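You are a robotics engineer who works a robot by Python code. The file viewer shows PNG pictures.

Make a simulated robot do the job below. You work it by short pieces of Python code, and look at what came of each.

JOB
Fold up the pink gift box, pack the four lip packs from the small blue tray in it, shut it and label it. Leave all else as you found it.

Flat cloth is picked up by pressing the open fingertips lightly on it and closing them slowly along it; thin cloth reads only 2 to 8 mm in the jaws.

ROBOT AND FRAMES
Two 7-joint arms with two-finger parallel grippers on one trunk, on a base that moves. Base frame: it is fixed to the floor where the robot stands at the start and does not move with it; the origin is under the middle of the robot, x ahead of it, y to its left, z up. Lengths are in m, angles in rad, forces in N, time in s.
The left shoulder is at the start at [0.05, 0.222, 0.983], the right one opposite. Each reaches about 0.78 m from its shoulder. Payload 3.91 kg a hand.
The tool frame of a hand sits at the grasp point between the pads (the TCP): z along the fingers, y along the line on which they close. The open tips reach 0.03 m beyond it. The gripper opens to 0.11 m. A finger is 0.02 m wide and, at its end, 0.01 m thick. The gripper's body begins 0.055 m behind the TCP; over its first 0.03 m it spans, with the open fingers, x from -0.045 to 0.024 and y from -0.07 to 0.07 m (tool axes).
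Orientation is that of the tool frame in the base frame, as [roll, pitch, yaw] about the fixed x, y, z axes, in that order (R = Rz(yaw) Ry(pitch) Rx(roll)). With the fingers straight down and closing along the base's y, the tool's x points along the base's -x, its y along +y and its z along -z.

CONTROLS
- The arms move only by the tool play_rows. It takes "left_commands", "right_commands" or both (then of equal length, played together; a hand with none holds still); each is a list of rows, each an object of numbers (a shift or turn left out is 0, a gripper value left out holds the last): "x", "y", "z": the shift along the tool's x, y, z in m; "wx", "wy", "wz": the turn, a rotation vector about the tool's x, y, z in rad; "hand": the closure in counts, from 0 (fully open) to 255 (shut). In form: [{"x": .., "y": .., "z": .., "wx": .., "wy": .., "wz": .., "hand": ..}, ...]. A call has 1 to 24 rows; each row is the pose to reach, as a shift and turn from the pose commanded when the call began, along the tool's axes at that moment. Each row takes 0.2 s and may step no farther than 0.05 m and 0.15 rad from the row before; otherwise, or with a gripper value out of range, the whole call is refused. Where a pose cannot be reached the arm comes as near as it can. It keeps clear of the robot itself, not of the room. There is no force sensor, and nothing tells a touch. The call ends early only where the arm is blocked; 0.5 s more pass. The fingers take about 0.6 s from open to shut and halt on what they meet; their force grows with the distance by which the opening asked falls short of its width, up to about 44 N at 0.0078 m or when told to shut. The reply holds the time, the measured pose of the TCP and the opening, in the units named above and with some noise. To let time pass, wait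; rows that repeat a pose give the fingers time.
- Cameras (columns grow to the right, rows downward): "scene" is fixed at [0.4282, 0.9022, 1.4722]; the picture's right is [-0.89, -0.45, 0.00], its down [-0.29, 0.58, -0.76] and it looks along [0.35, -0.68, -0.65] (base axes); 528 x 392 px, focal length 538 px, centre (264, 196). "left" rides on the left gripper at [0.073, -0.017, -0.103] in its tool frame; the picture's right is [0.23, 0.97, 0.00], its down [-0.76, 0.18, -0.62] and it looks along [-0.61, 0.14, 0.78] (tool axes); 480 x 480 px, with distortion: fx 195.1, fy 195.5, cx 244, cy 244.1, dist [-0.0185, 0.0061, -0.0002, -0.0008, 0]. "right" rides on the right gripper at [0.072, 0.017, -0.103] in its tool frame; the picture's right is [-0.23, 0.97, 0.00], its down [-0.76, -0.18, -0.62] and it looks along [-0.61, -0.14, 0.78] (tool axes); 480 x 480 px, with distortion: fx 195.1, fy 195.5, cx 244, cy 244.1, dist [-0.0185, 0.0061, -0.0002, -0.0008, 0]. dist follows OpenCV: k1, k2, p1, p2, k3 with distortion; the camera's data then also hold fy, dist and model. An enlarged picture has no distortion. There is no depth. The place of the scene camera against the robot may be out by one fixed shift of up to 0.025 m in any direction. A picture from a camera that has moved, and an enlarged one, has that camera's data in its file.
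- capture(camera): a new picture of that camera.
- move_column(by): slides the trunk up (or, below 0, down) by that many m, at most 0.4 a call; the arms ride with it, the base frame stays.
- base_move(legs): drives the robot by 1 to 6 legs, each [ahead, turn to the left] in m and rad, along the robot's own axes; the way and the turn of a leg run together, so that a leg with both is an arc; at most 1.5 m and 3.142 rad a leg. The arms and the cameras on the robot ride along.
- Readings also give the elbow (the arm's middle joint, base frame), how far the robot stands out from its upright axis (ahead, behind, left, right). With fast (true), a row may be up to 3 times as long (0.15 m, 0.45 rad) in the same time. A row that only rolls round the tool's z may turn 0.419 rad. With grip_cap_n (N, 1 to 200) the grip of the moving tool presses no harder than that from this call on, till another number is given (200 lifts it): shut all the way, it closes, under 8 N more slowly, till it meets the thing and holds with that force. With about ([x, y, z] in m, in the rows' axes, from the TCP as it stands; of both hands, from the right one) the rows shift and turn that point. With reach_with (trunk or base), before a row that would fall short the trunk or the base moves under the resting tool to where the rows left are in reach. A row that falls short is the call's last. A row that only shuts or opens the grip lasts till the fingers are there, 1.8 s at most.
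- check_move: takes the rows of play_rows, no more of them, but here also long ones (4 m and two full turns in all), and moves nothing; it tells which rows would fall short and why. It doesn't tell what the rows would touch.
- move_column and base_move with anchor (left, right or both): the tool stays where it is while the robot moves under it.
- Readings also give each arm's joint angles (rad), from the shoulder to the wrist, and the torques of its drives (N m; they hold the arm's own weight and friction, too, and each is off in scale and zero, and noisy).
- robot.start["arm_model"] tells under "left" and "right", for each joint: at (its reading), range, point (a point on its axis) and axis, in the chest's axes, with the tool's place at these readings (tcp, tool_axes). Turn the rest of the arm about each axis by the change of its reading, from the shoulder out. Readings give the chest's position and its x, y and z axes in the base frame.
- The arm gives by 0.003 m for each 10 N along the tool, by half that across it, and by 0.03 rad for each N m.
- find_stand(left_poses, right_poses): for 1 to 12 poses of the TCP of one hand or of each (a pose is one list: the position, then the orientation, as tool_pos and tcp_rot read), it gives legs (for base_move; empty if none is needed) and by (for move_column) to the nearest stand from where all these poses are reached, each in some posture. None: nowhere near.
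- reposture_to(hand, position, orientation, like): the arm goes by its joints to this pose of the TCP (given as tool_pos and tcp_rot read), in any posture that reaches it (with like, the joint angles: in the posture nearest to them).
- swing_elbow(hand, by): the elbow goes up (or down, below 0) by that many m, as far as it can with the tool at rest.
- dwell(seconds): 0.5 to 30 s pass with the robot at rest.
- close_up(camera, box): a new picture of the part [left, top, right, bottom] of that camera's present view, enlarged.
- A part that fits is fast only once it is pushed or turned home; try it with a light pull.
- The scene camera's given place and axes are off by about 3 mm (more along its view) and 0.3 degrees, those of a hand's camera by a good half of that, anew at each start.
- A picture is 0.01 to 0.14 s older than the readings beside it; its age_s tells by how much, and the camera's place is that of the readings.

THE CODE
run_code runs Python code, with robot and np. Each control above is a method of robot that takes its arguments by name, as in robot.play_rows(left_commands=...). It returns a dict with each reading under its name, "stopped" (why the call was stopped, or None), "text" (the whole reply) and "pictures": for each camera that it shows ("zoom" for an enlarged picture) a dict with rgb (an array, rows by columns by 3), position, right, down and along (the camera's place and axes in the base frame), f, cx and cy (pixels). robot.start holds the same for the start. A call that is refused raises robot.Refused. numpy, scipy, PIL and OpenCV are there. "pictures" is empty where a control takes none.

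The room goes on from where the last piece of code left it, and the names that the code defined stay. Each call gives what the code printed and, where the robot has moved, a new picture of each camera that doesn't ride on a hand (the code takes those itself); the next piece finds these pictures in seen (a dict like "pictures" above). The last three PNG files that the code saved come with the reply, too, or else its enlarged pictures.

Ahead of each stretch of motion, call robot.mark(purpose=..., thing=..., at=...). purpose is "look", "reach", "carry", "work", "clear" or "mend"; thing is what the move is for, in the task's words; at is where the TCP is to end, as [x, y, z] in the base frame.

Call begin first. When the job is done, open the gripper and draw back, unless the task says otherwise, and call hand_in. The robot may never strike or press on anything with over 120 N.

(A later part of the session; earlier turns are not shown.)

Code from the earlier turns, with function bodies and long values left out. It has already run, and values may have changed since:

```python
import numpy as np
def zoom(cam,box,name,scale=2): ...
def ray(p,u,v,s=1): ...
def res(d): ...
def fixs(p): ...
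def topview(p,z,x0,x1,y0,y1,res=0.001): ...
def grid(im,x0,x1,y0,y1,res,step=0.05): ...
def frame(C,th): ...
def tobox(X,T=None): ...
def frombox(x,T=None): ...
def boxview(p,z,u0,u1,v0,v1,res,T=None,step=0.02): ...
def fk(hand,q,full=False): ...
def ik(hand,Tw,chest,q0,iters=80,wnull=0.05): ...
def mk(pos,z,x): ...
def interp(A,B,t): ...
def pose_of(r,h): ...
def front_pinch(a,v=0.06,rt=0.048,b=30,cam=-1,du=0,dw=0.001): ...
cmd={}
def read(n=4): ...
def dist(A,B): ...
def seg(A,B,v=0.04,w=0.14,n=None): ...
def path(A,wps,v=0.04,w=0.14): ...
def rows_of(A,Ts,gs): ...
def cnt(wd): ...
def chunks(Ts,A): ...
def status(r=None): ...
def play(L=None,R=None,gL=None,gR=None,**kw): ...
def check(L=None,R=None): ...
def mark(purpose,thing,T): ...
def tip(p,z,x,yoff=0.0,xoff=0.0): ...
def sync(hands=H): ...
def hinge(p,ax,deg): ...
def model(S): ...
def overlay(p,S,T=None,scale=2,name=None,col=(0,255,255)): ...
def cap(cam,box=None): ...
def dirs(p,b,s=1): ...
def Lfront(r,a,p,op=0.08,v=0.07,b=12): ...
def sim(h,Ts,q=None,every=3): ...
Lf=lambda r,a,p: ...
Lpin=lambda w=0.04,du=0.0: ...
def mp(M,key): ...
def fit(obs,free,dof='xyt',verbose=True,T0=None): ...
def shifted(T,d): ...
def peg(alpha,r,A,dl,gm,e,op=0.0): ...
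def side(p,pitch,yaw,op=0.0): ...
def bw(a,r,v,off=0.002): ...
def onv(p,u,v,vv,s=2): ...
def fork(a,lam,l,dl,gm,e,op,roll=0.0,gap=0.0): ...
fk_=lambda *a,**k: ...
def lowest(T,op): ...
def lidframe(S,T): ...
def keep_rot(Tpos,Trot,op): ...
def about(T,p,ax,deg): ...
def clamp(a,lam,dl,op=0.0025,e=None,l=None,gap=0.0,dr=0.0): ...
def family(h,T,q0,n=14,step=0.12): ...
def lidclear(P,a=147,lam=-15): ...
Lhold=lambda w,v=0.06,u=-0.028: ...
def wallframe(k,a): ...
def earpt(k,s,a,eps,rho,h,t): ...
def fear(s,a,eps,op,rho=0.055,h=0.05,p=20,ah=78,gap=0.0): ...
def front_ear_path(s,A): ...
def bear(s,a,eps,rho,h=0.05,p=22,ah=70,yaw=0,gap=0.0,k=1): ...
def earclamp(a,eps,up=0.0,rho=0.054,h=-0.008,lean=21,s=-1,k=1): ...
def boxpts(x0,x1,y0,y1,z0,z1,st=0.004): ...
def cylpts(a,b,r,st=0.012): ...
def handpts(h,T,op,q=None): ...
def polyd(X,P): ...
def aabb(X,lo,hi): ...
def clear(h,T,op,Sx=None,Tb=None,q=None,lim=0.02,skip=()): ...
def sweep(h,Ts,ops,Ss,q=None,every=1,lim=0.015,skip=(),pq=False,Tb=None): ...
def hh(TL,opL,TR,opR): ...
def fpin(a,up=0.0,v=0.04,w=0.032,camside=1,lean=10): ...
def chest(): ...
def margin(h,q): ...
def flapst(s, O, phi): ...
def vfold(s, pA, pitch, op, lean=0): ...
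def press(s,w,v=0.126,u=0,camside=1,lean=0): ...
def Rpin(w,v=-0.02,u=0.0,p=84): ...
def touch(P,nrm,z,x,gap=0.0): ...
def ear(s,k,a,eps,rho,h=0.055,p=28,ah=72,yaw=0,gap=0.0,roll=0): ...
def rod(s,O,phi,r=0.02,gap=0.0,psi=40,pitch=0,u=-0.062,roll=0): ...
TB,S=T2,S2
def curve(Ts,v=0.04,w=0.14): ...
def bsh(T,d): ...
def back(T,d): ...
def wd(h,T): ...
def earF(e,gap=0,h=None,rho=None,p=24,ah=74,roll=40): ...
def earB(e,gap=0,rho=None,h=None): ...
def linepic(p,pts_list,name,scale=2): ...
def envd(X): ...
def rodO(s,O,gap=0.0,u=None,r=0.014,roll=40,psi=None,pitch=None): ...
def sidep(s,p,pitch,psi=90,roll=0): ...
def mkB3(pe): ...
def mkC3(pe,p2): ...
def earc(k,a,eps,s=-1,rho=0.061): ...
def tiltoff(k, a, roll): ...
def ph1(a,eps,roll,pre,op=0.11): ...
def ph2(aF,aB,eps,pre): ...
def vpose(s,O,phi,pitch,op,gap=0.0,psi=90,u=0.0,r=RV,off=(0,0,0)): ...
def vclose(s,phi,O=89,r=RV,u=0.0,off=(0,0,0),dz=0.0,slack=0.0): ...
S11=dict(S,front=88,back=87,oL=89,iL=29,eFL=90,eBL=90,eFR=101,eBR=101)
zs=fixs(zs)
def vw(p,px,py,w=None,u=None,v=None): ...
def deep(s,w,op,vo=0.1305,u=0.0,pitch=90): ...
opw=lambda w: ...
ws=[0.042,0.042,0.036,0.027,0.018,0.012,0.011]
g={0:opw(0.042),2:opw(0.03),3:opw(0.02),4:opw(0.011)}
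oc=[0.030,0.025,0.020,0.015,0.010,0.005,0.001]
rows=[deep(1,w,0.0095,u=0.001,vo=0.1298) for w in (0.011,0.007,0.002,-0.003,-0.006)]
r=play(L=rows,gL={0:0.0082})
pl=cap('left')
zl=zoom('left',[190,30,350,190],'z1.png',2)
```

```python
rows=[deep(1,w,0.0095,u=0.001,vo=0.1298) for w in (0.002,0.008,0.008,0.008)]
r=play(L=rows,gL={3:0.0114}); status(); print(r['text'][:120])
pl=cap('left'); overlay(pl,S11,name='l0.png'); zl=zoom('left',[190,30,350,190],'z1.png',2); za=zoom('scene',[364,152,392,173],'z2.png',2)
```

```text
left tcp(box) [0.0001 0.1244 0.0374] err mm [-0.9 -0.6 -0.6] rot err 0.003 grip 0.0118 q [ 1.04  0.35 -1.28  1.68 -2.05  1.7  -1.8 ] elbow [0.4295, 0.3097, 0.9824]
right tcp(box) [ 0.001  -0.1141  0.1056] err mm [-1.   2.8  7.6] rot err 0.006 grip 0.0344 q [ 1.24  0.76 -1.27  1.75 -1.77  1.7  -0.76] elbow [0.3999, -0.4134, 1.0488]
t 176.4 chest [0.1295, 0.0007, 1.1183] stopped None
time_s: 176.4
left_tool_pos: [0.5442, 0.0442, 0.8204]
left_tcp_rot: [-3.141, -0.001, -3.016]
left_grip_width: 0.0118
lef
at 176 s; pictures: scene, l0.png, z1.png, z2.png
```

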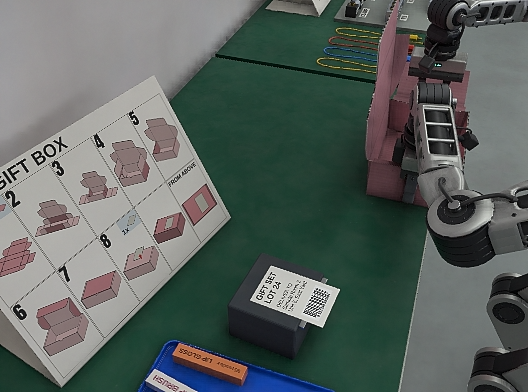

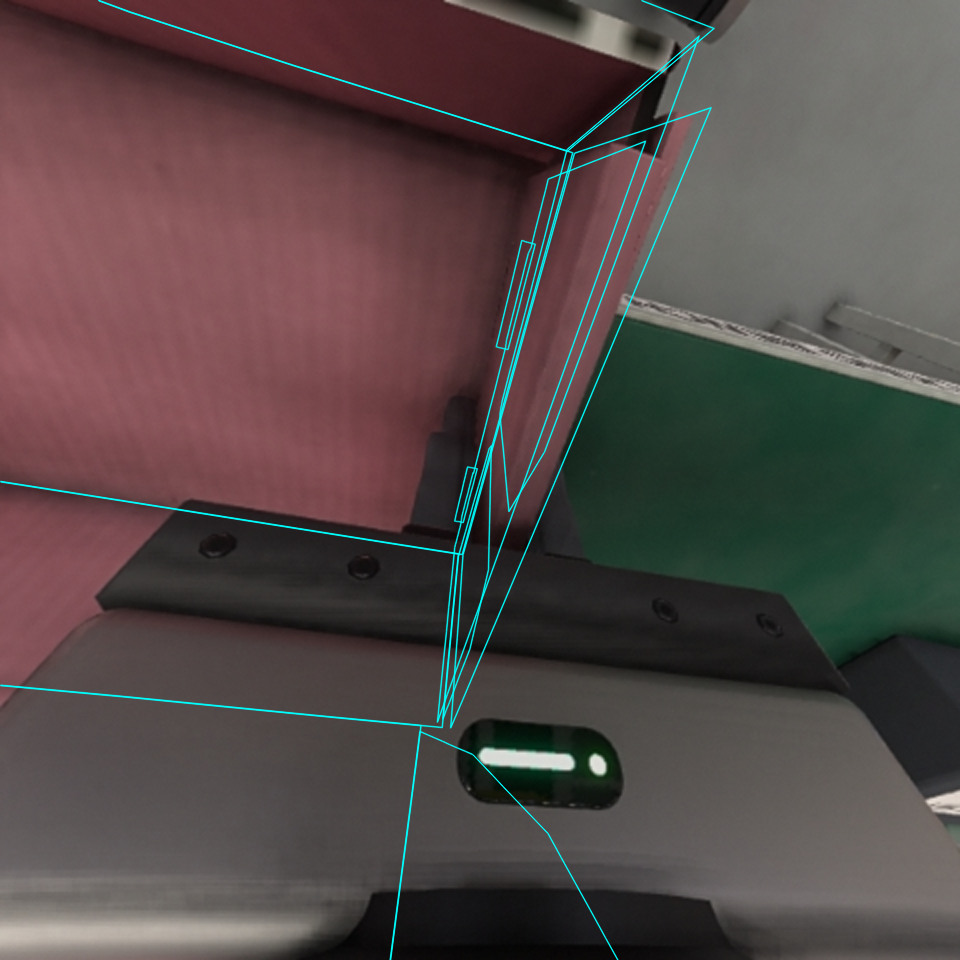

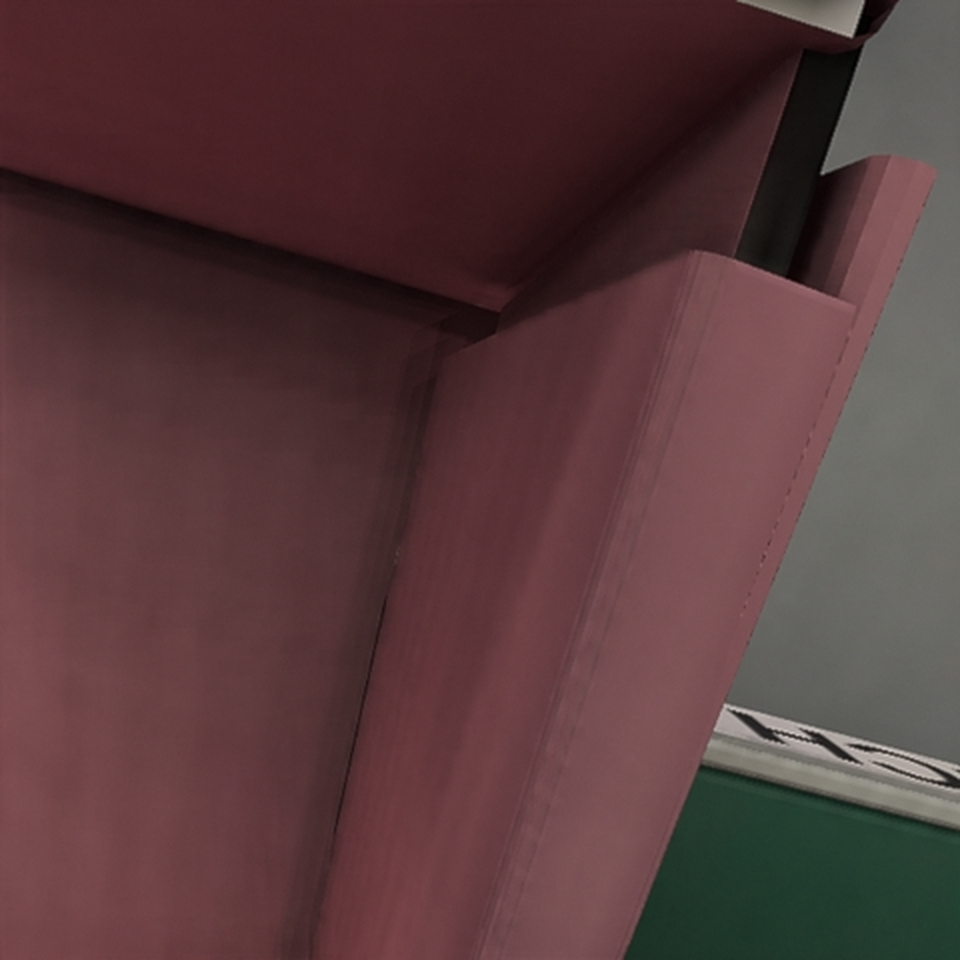

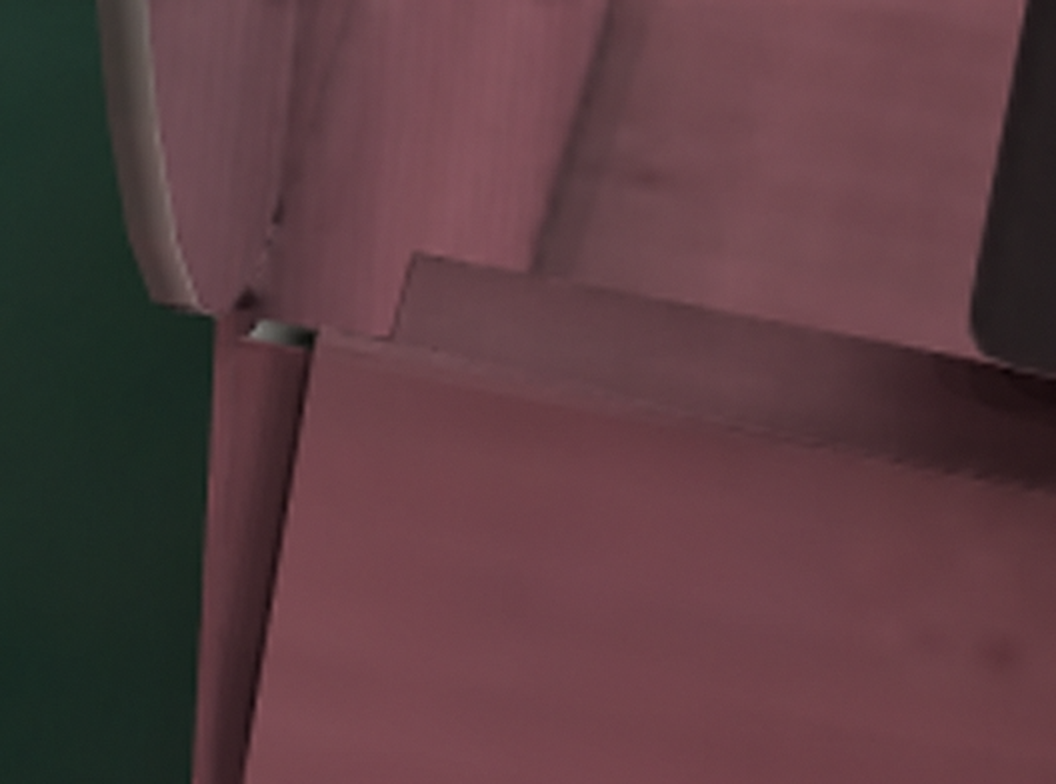

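```python
rows=[deep(1,w,0.0095,u=0.001,vo=0.1312) for w in (0.007,0.003,0.0,-0.003,-0.005)]
r=play(L=rows); status(); print(r['text'][:120])
pl=cap('left'); overlay(pl,S11,name='l0.png'); zl=zoom('left',[190,30,350,190],'z1.png',2); za=zoom('scene',[364,152,392,173],'z2.png',2)
```

```text
left tcp(box) [-0.0009  0.1254  0.0308] err mm [-1.9 -1.1  5.8] rot err 0.007 grip 0.0117 q [ 1.03  0.36 -1.29  1.67 -2.06  1.68 -1.8 ] elbow [0.426, 0.3083, 0.979]
right tcp(box) [ 0.001  -0.1142  0.1056] err mm [-1.   2.7  7.6] rot err 0.006 grip 0.0344 q [ 1.24  0.76 -1.27  1.75 -1.77  1.7  -0.76] elbow [0.3999, -0.4134, 1.0488]
t 177.6 chest [0.1291, 0.0005, 1.1186] stopped None
time_s: 177.6
left_tool_pos: [0.5431, 0.045, 0.8138]
left_tcp_rot: [-3.135, 0.001, -3.017]
left_grip_width: 0.0117
left_
at 178 s; pictures: scene, l0.png, z1.png, z2.png
```

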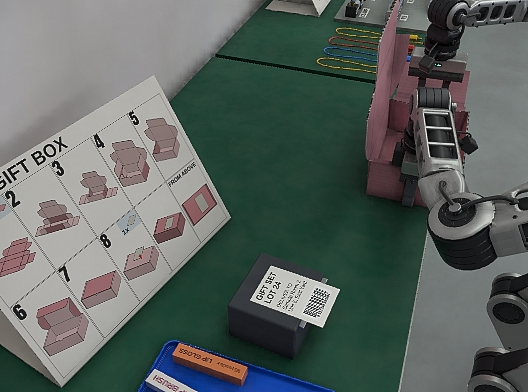

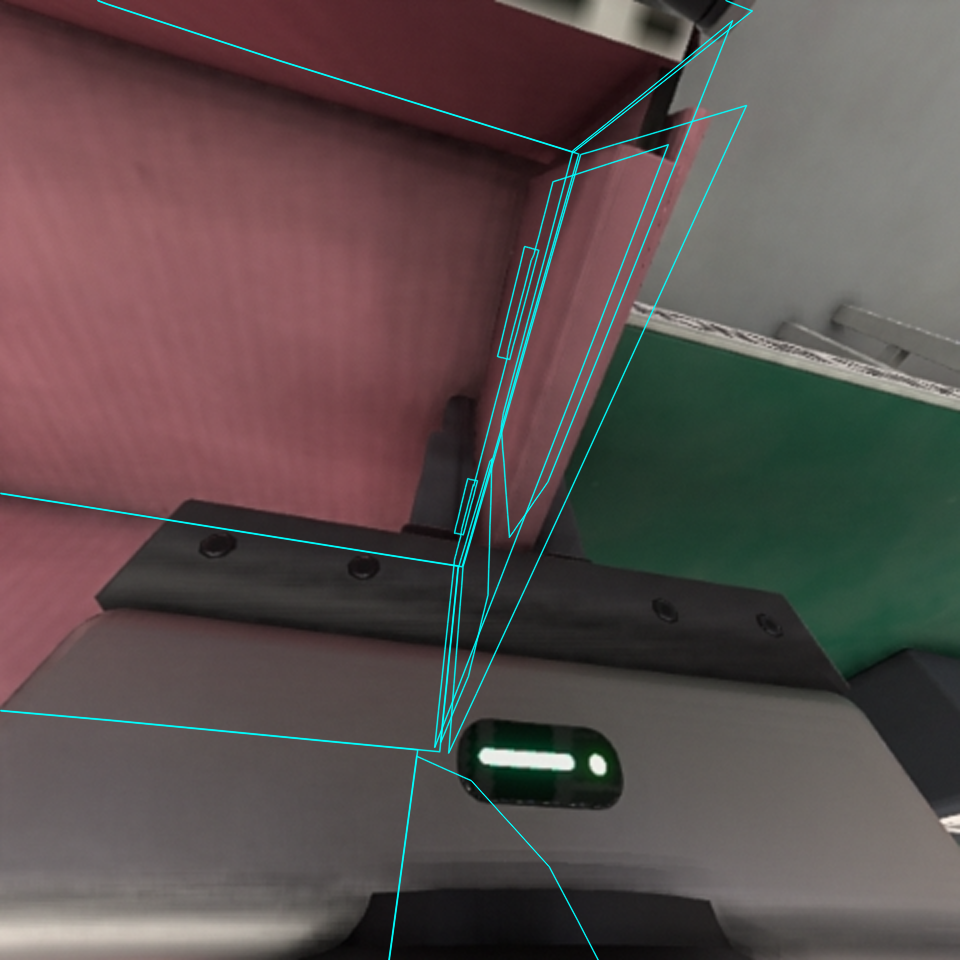

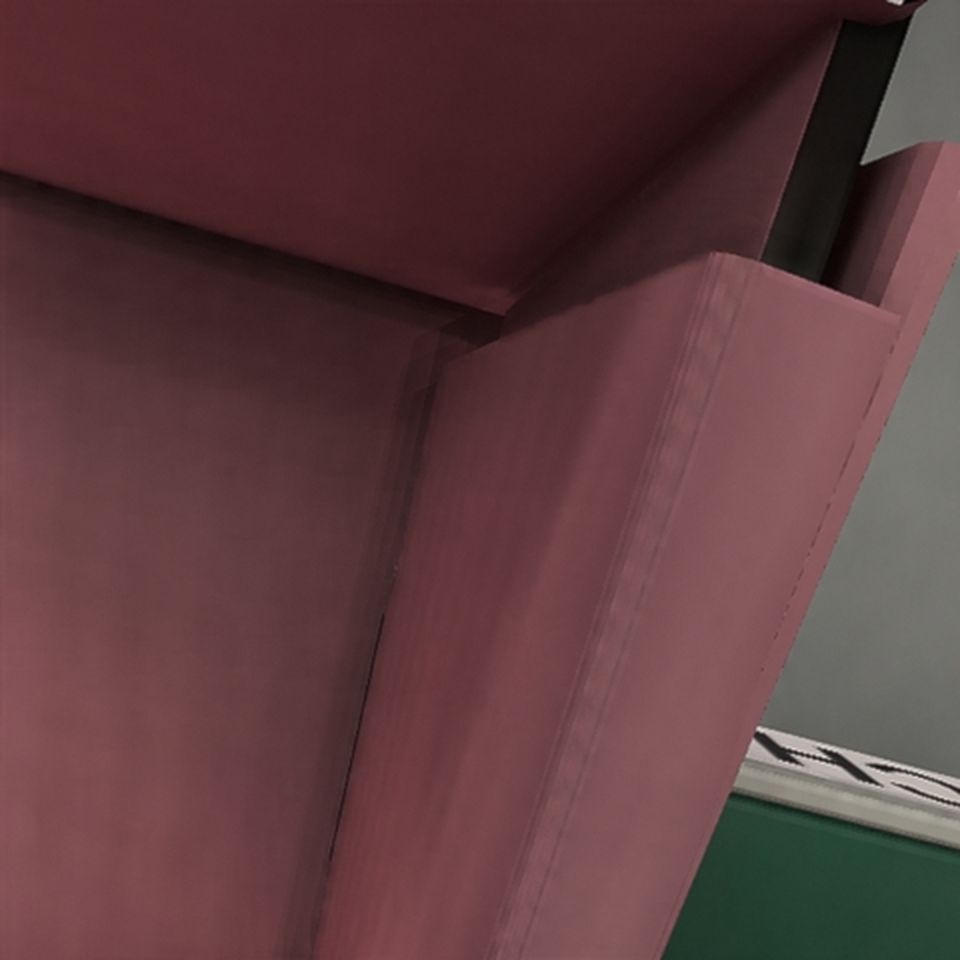

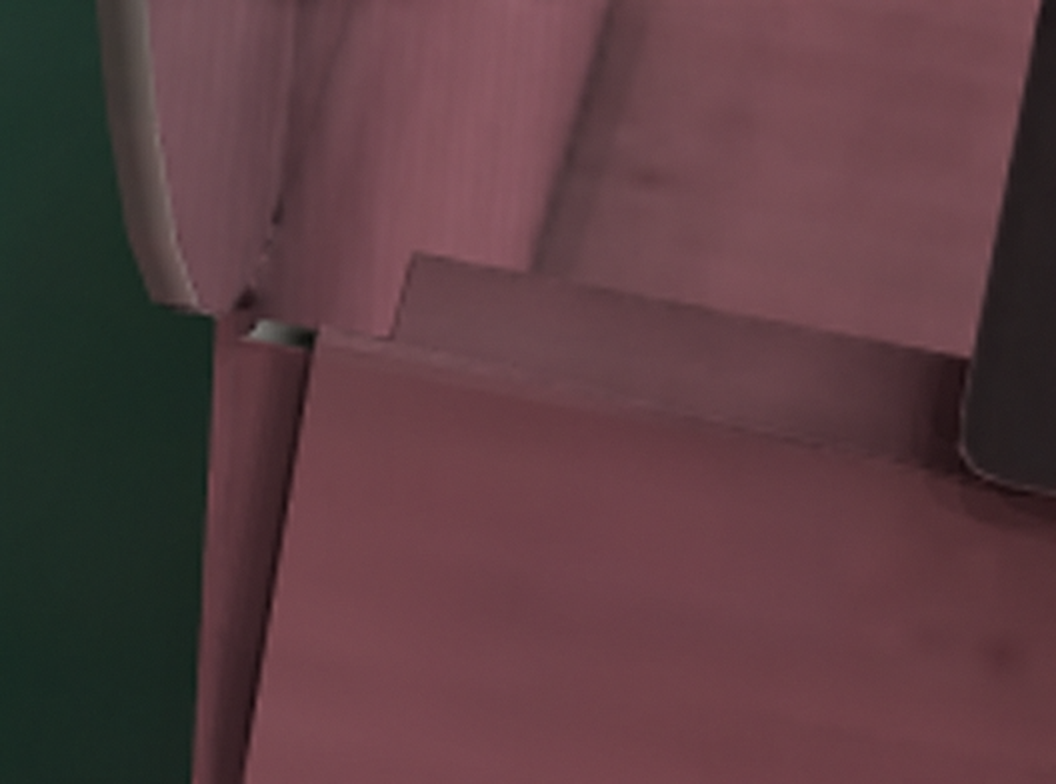

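```python
Rr=[];Or=[]
for aF,aB,e,pre in ((87,88.5,95,0.005),(85,86.5,91,0.003),(83,84.5,87,0.001),(81,82.5,85,-0.003)):
    T,o=ph2(aF,aB,e,pre); Rr.append(T);Or.append(o)
Rhov=press(-1,0.135,0.145,0.0)
Rr+=seg(Rr[-1],Rhov,0.025); print(np.round(Or,4))
Lh=deep(1,-0.004,0.0095,u=0.001,vo=0.1305)
r=play(L=[Lh],gL={0:0.005})
mark('clear','right ears of the pink gift box',Rhov)
r=play(R=Rr,gR={i:o for i,o in enumerate(Or)}); status()
S12=dict(S11,front=82,back=82,eFR=80,eBR=80,oR=41)
pr=cap('right'); overlay(pr,S12,name='r0.png'); p=cap('scene'); overlay(p,S12,name='ov0.png'); zl=zoom('left',[190,0,380,190],'z1.png',2)
```

```text
[0.04   0.045  0.0507 0.0565]
left tcp(box) [-0.0007  0.1254  0.0309] err mm [-1.7 -0.3  4.9] rot err 0.004 grip 0.0089 q [ 1.03  0.36 -1.29  1.67 -2.06  1.69 -1.79] elbow [0.426, 0.3083, 0.979]
right tcp(box) [-0.0003 -0.1442  0.1619] err mm [-0.3  0.8 -3.1] rot err 0.002 grip 0.0568 q [ 1.33  0.84 -1.2   1.78 -1.69  1.78 -0.8 ] elbow [0.3885, -0.4298, 1.0759]
t 180.9 chest [0.1295, -0.0014, 1.119] stopped None
at 181 s; pictures: scene, r0.png, ov0.png, z1.png
```

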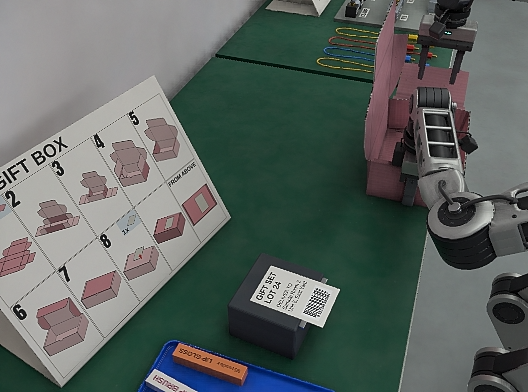

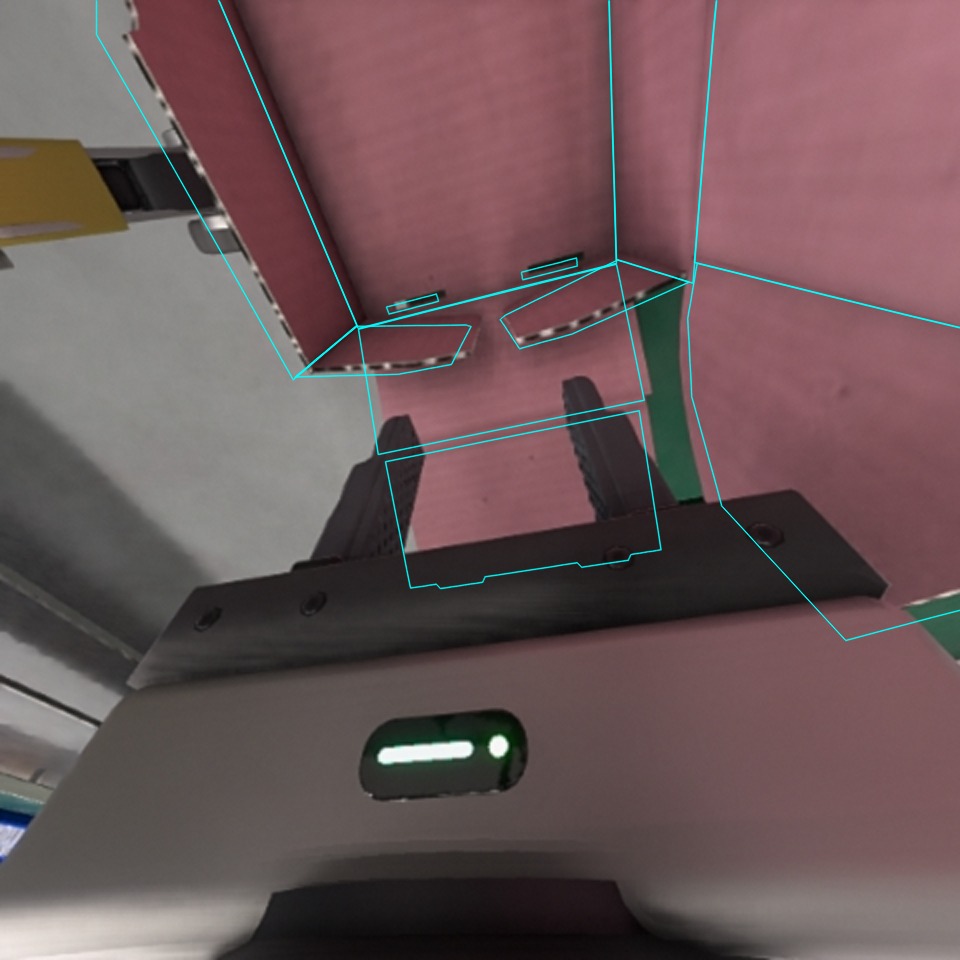

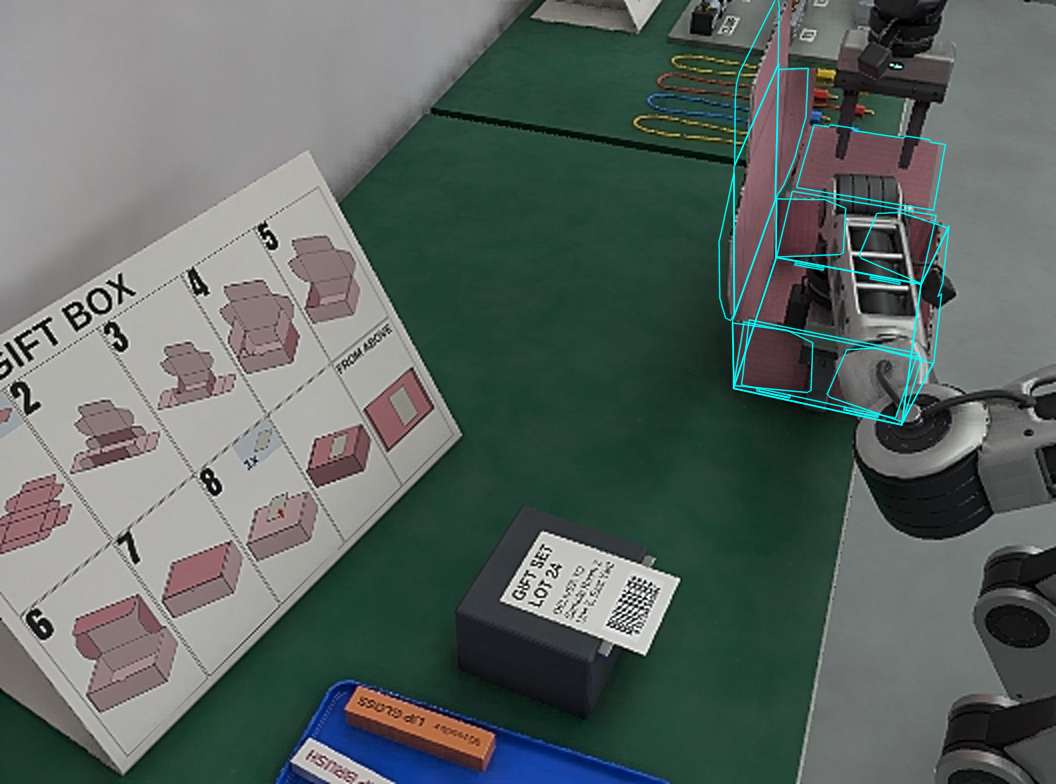

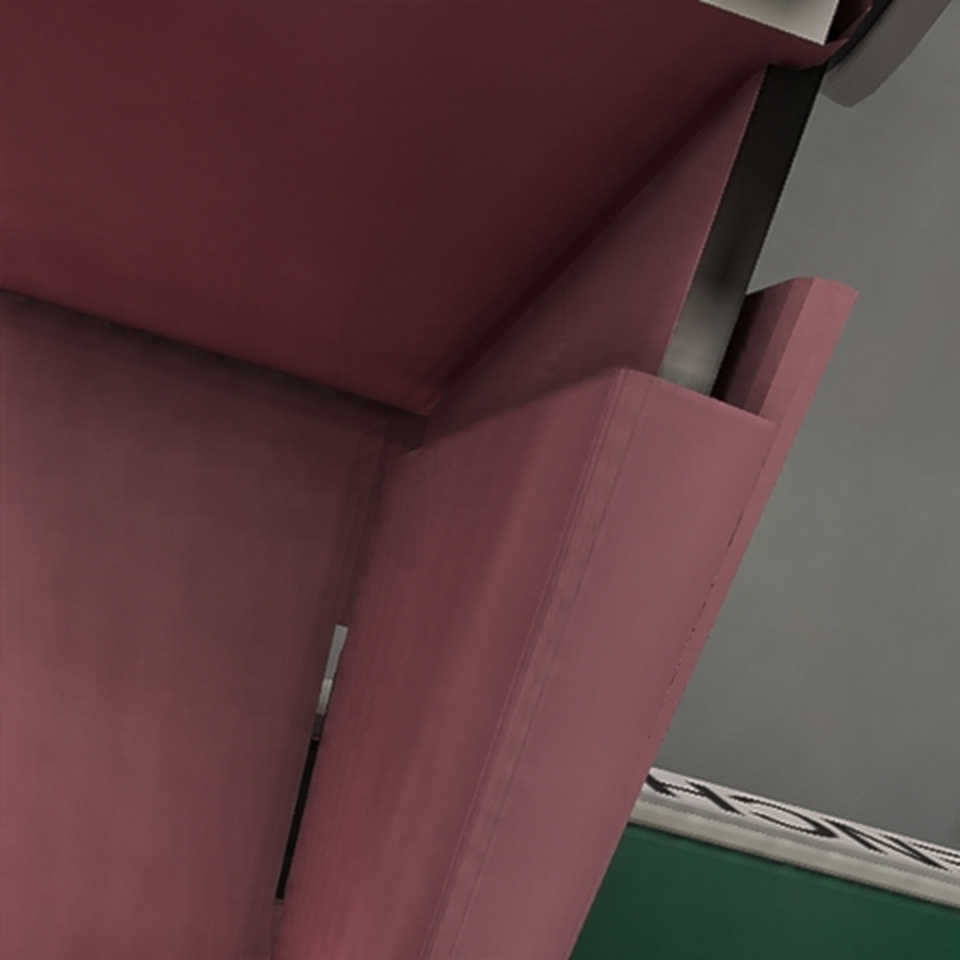

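```python
zr=zoom('right',[130,100,390,300],'z1.png',2); print(zr['rgb'].shape)
zr2=zoom('right',[280,110,480,330],'z2.png',2)
zs=fixs(zoom('scene',[350,0,450,110],'z3.png',2))
```

```text
(480, 480, 3)
at 181 s; pictures: z1.png, z2.png, z3.png
```

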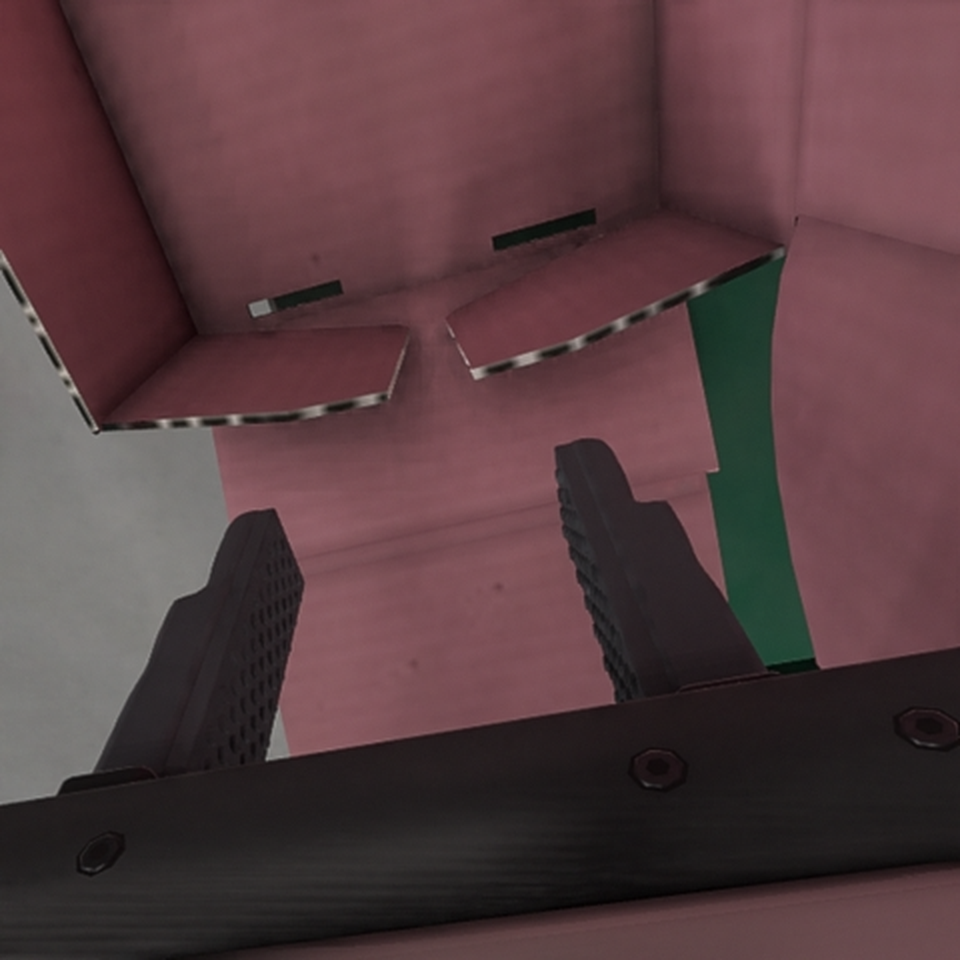

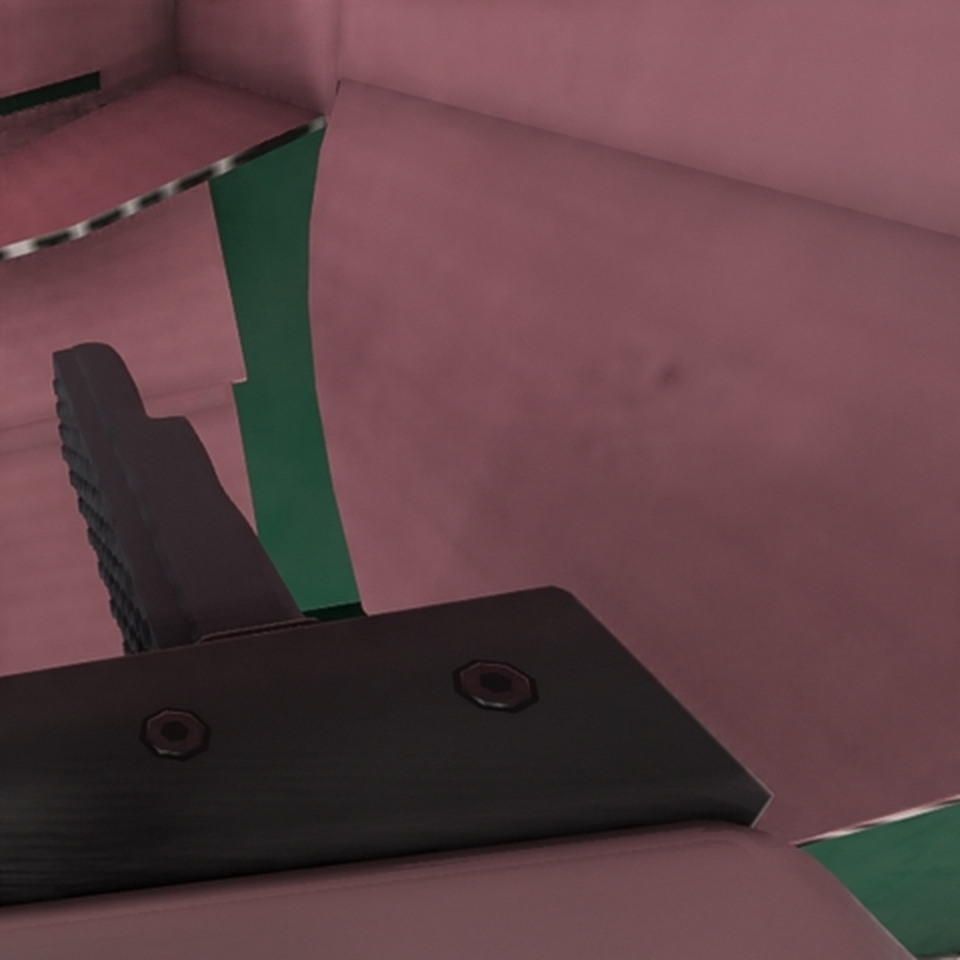

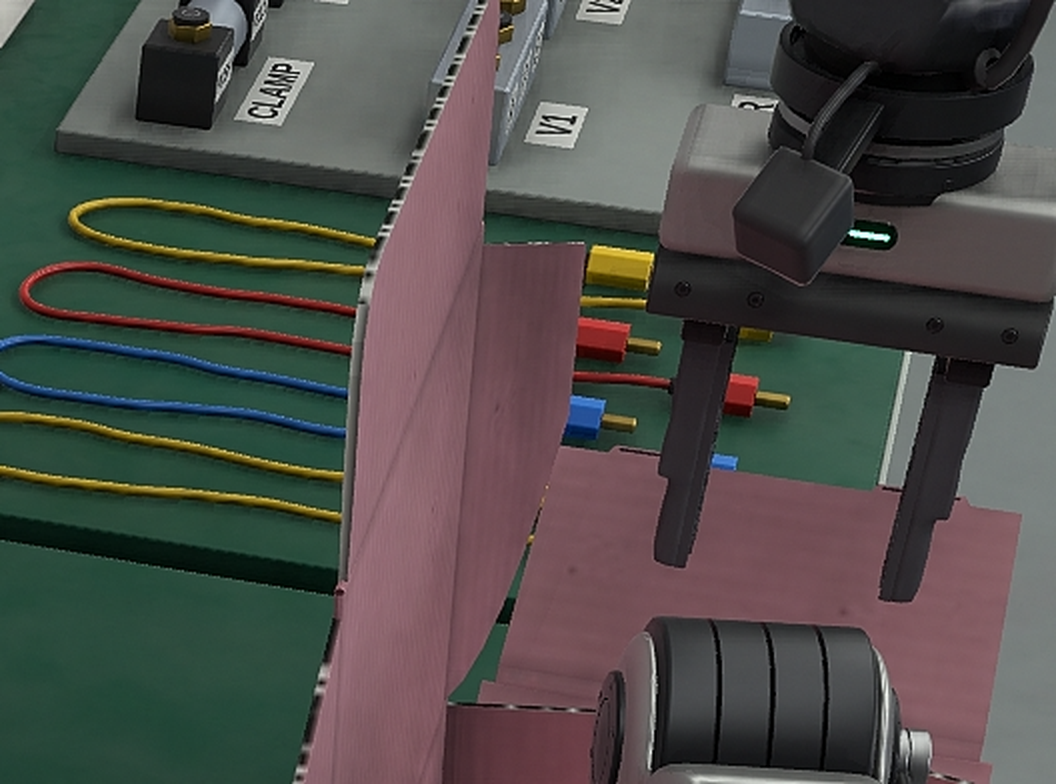

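```python
S=S12
obs=[(zr,('slotR-1',(0,1,2,3)),295,299),(zr,('slotR1',(0,1,2,3)),544,229),(zr,('front',1),98,428),(zr,('eFR',3),388,397),(zr,('eBR',3),474,371),(zr,('oR',2),719,470),(zr,('lid',0),798,218),
     (zs,('dR',4),586,242),(zs,('dR',5),484,243),(zs,('dR',3),566,443),(zs,('iR',1),1021,514),(zs,('iR',10),563,446),(zs,('oR',2),481,682),(zl,('slotL-1',(0,1)),308,760)]
T3,S13=fit(obs,['front','back','eFR','eBR','oR','iR','dR','lid'])
M=model(S13); print('dust flap',np.round(M['dR'],4))
for O,ph in ((50,5),(55,10),(60,15),(65,18),(70,22),(75,25),(80,29),(86,35),(89,45),(89,60)):
    M2=model(dict(S13,oR=O,iR=ph)); edge=np.linspace(M2['iR'][10],M2['iR'][11],40); print(O,ph,np.round(edge[0],3),round(polyd(edge,M['dR']).min()*1000,1))
overlay(zr,S13,T3,name='z1.png'); overlay(zs,S13,T3,name='z2.png')
```

```text
{'x': np.float64(2.0), 'y': np.float64(1.3), 't': np.float64(0.9)} {'front': np.float64(87.3), 'back': np.float64(85.1), 'eFR': np.float64(79.6), 'eBR': np.float64(81.1), 'oR': np.float64(39.8), 'iR': np.float64(0.1), 'dR': np.float64(19.4), 'lid': np.float64(1.4)} res mm [1.8 0.8 1.9 0.3 0.3 0.4 0.7 2.3 1.6 6.3 0.4 2.4 0.2 3.7]
centre [ 0.5619 -0.0777  0.783 ] yaw 8.218151111980623
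dust flap [[ 0.0902 -0.118   0.0837]
 [ 0.0839 -0.1369  0.0901]
 [ 0.0765 -0.1618  0.1116]
 [ 0.07   -0.1873  0.1521]
 [ 0.0733 -0.1878  0.209 ]
 [ 0.0994 -0.118   0.2344]]
50 5 [ 0.076 -0.232  0.135] 44.3
55 10 [ 0.076 -0.214  0.147] 26.7
60 15 [ 0.076 -0.193  0.156] 8.0
65 18 [ 0.076 -0.175  0.162] 1.1
70 22 [ 0.076 -0.155  0.165] 0.1
75 25 [ 0.076 -0.136  0.166] 2.1
80 29 [ 0.076 -0.116  0.165] 3.9
86 35 [ 0.076 -0.091  0.159] 5.9
89 45 [ 0.076 -0.071  0.147] 7.5
89 60 [ 0.076 -0.058  0.13 ] 7.7
at 181 s; pictures: z1.png, z2.png
```

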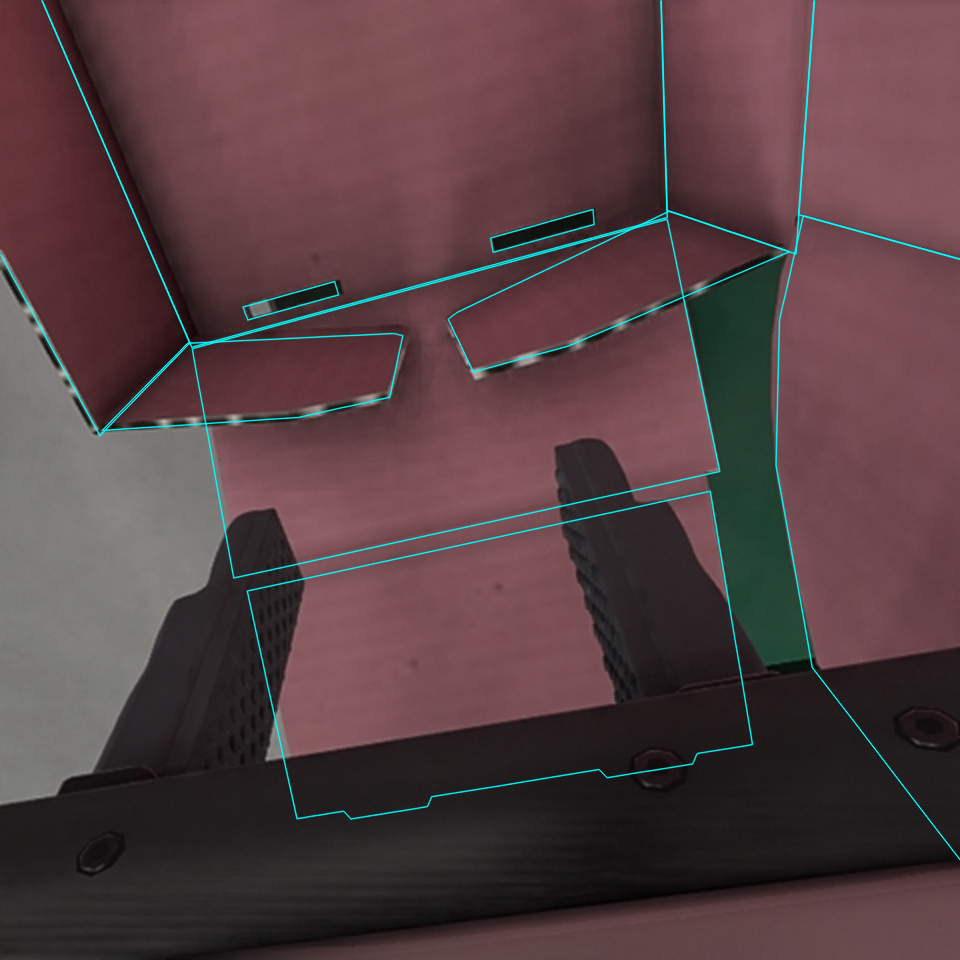

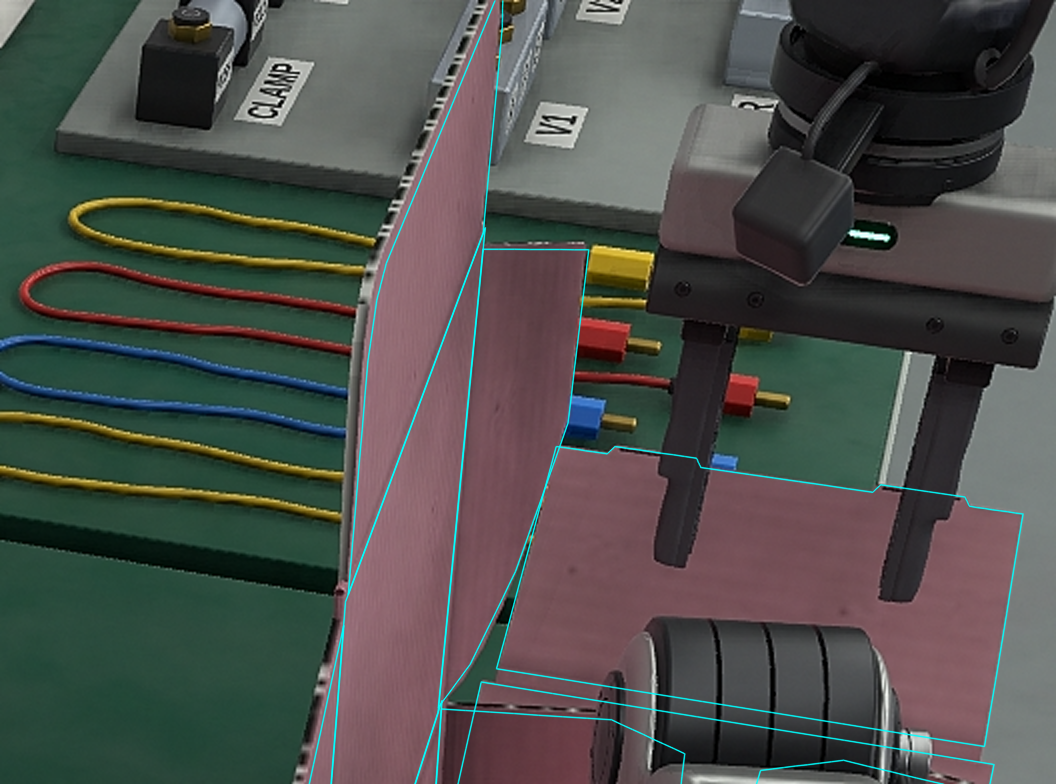

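```python
S=S13; OFF=np.array([0.003,0.001,0])
N0=press(-1,0.136,0.174,0.0); N1=press(-1,0.137,0.181,0.018); N2=press(-1,0.138,0.182,0.034)
Nr=curve([cmd['right'],N0,N1,N2],[0.016,0.01,0.008])
def vp(O,ph,pt,op,psi=90,roll=0,gap=0.0,r=0.044):
    s=-1; I_,_=flapst(s,O,ph); ps,p_,rl=np.radians([psi,pt,roll]); z=np.array([np.cos(ps)*np.cos(p_),-s*np.sin(ps)*np.cos(p_),-np.sin(p_)])
    x=np.array([-np.sin(ps),-s*np.cos(ps),0]); up=np.cross(z,x); up*=np.sign(up@[0,-s,1.0]); x,up=x*np.cos(rl)+up*np.sin(rl),up*np.cos(rl)-x*np.sin(rl); nrm=I_(0,-1)-I_(0,0)
    c=I_(r,0.002,0)-nrm*(0.005*abs(up@nrm)+0.01*abs(x@nrm)+gap)
    return tip(c-up*(op/2+0.005)+OFF,z,x)
e0=vp(40,0,22,0.0,72,40,gap=0.011)
wa=interp(N2,e0,0.12); wa[:3,3]=frombox([0.008,-0.215,0.146])-0.03*wa[:3,2]
wb=interp(N2,e0,0.55); wb[:3,3]=frombox([0.0,-0.283,0.135])-0.03*wb[:3,2]
wc=interp(N2,e0,0.92); wc[:3,3]=frombox([0.0,-0.291,0.085])-0.03*wc[:3,2]
A6=curve([N2,press(-1,0.139,0.185,0.016),wa,wb,wc,e0],[0.012,0.03,0.04,0.03,0.025])
st1=[(40.5,0,22,0.0,72,38),(44,2,22,0.0,74,33),(49,6,22,0.0,76,27),(55,11,23,0.014,79,20)]
st1b=[(63,17,24,0.03,82,13),(72,22,26,0.046,85,7),(80,27,28,0.06,88,2),(87,32,31,0.07,90,0)]
B6=[vp(*x) for x in st1]; B6b=[vp(*x) for x in st1b]
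q=sweep('right',Nr,0.11,S,lim=0.02); Sd=dict(S,dR=5)
q=sweep('right',A6,[0.11]*3+[0.0]*(len(A6)-3),Sd,q=q,lim=0.02)
q=sweep('right',B6+B6b,[x[3] for x in st1+st1b],[dict(Sd,oR=x[0],iR=x[1],eFR=85,eBR=85) for x in st1+st1b],q=q)
st2=[(89,42,33,0.076),(89,54,36,0.080),(89,66,39,0.080),(89,78,42,0.076)]
C6=[vp(*x) for x in st2]; phs=[90,99,108,117,126,135]
D6=[vclose(-1,ph,O=89.5,r=0.044,off=OFF) for ph in phs]
def vdeep(s,ph,r,pitch,off):
    I_,_=flapst(s,90,ph); a=I_(r,0.002,0); pt=np.radians(pitch); op=(0.1305-s*a[1])/np.sin(pt)
    return vfold(s,a+off,pitch,op),op
E6=[vdeep(-1,ph,r_,pt,OFF) for ph,r_,pt in ((142,0.050,74),(148,0.058,80),(153,0.066,85),(157,0.073,89),(160,0.0775,90))]
print(np.round([d[1] for d in D6+E6],4),np.round(tobox(E6[-1][0][:3,3]),4))
q=sweep('right',C6+[d[0] for d in D6+E6],[x[3] for x in st2]+[d[1] for d in D6+E6],[dict(Sd,oR=90,iR=ph,eFR=90,eBR=90) for ph in [x[1] for x in st2]+phs+[142,148,153,157,160]],q=q)
print(len(Nr),len(A6)); check(R=Nr+A6); check(R=[N2]+A6[1::2]+(B6+B6b)[1::2]+C6[1::2]+[d[0] for d in (D6+E6)[::2]])
```

```text
right 6 rows; q min [ 1.39  0.85 -1.53  1.59 -1.65  1.63 -0.96] max [ 1.59  0.92 -1.26  1.77 -1.56  1.75 -0.84] end [ 1.59  0.85 -1.53  1.59 -1.56  1.63 -0.96]
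    {'body:dR': (np.float64(2.7), 4), 'f+:dR': (np.float64(0.0), 3)}
right 13 rows; q min [ 0.91  0.89 -1.58  1.05 -1.54  1.23 -2.77] max [ 1.64  1.34 -1.27  1.71 -0.41  1.61 -0.94] end [ 0.91  1.17 -1.27  1.14 -0.41  1.31 -2.77]
    {'body:dR': (np.float64(12.0), 0), 'f+:dR': (np.float64(0.0), 0), 'f+:iR': (np.float64(12.0), 12), 'f-:iR': (np.float64(17.9), 12)}
  ik 6 [0.    0.022] [ 0.67  0.91 -0.59  1.36 -1.03  1.53 -2.99]
right 8 rows; q min [ 0.66  0.85 -1.22  1.2  -1.14  1.28 -2.99] max [ 0.88  1.19 -0.55  1.39 -0.44  1.56 -2.76] end [ 0.66  0.85 -0.55  1.39 -1.14  1.56 -2.99]
    {'f+:iR': (np.float64(1.0), 5), 'f-:iR': (np.float64(7.5), 0)}
[0.0706 0.0657 0.0605 0.0549 0.049  0.0429 0.0412 0.0403 0.0392 0.0378 0.0358] [ 0.003  -0.1116  0.0425]
right 15 rows; q min [ 0.65  0.74 -1.33  1.42 -1.89  1.5  -2.97] max [ 1.14  0.83 -0.55  1.73 -1.18  1.58 -2.33] end [ 1.14  0.74 -1.33  1.72 -1.89  1.56 -2.33]
    {'body:iR': (np.float64(12.9), 14), 'body:oR': (np.float64(13.8), 14), 'f+:floor': (np.float64(12.5), 14), 'f+:iR': (np.float64(2.4), 4), 'f+:table': (np.float64(14.5), 14), 'f-:eBR': (np.float64(3.5), 12), 'f-:eFR': (np.float64(3.5), 14), 'f-:floor': (np.float64(12.6), 14), 'f-:iR': (np.float64(6.5), 14), 'f-:oR': (np.float64(1.0), 14), 'f-:table': (np.float64(14.5), 14)}
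6 13
every row is in reach
every row is in reach
at 181 s; pictures: scene
```

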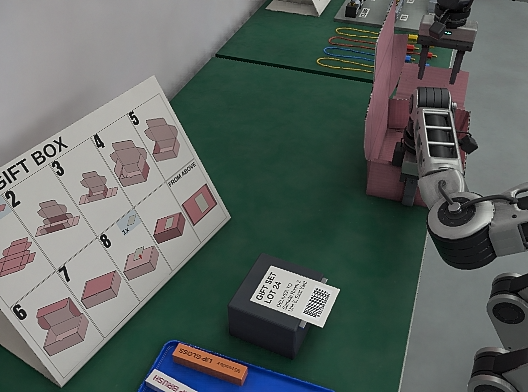

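```python
mark('reach','right side wall of the pink gift box',e0)
r=play(R=Nr+A6,gR={0:0.11,len(Nr)+2:0.0}); status()
pr=cap('right'); overlay(pr,Sd,T3,name='r0.png'); p=cap('scene'); overlay(p,Sd,T3,name='ov0.png'); zs=fixs(zoom('scene',[350,0,450,110],'z3.png',2)); overlay(zs,Sd,T3,name='z3.png')
```

```text
left tcp(box) [-0.0006  0.1254  0.0308] err mm [-1.6 -0.3  4.8] rot err 0.002 grip 0.0089 q [ 1.03  0.36 -1.29  1.67 -2.06  1.69 -1.79] elbow [0.426, 0.3083, 0.979]
right tcp(box) [-0.0095 -0.2712  0.0736] err mm [-0.4  0.3 -1.7] rot err 0.003 grip 0.0001 q [ 0.69  1.12 -0.92  1.13 -0.58  1.36 -2.68] elbow [0.2806, -0.4819, 1.0148]
t 185.3 chest [0.1295, -0.0014, 1.1185] stopped None
at 185 s; pictures: scene, r0.png, ov0.png, z3.png
```

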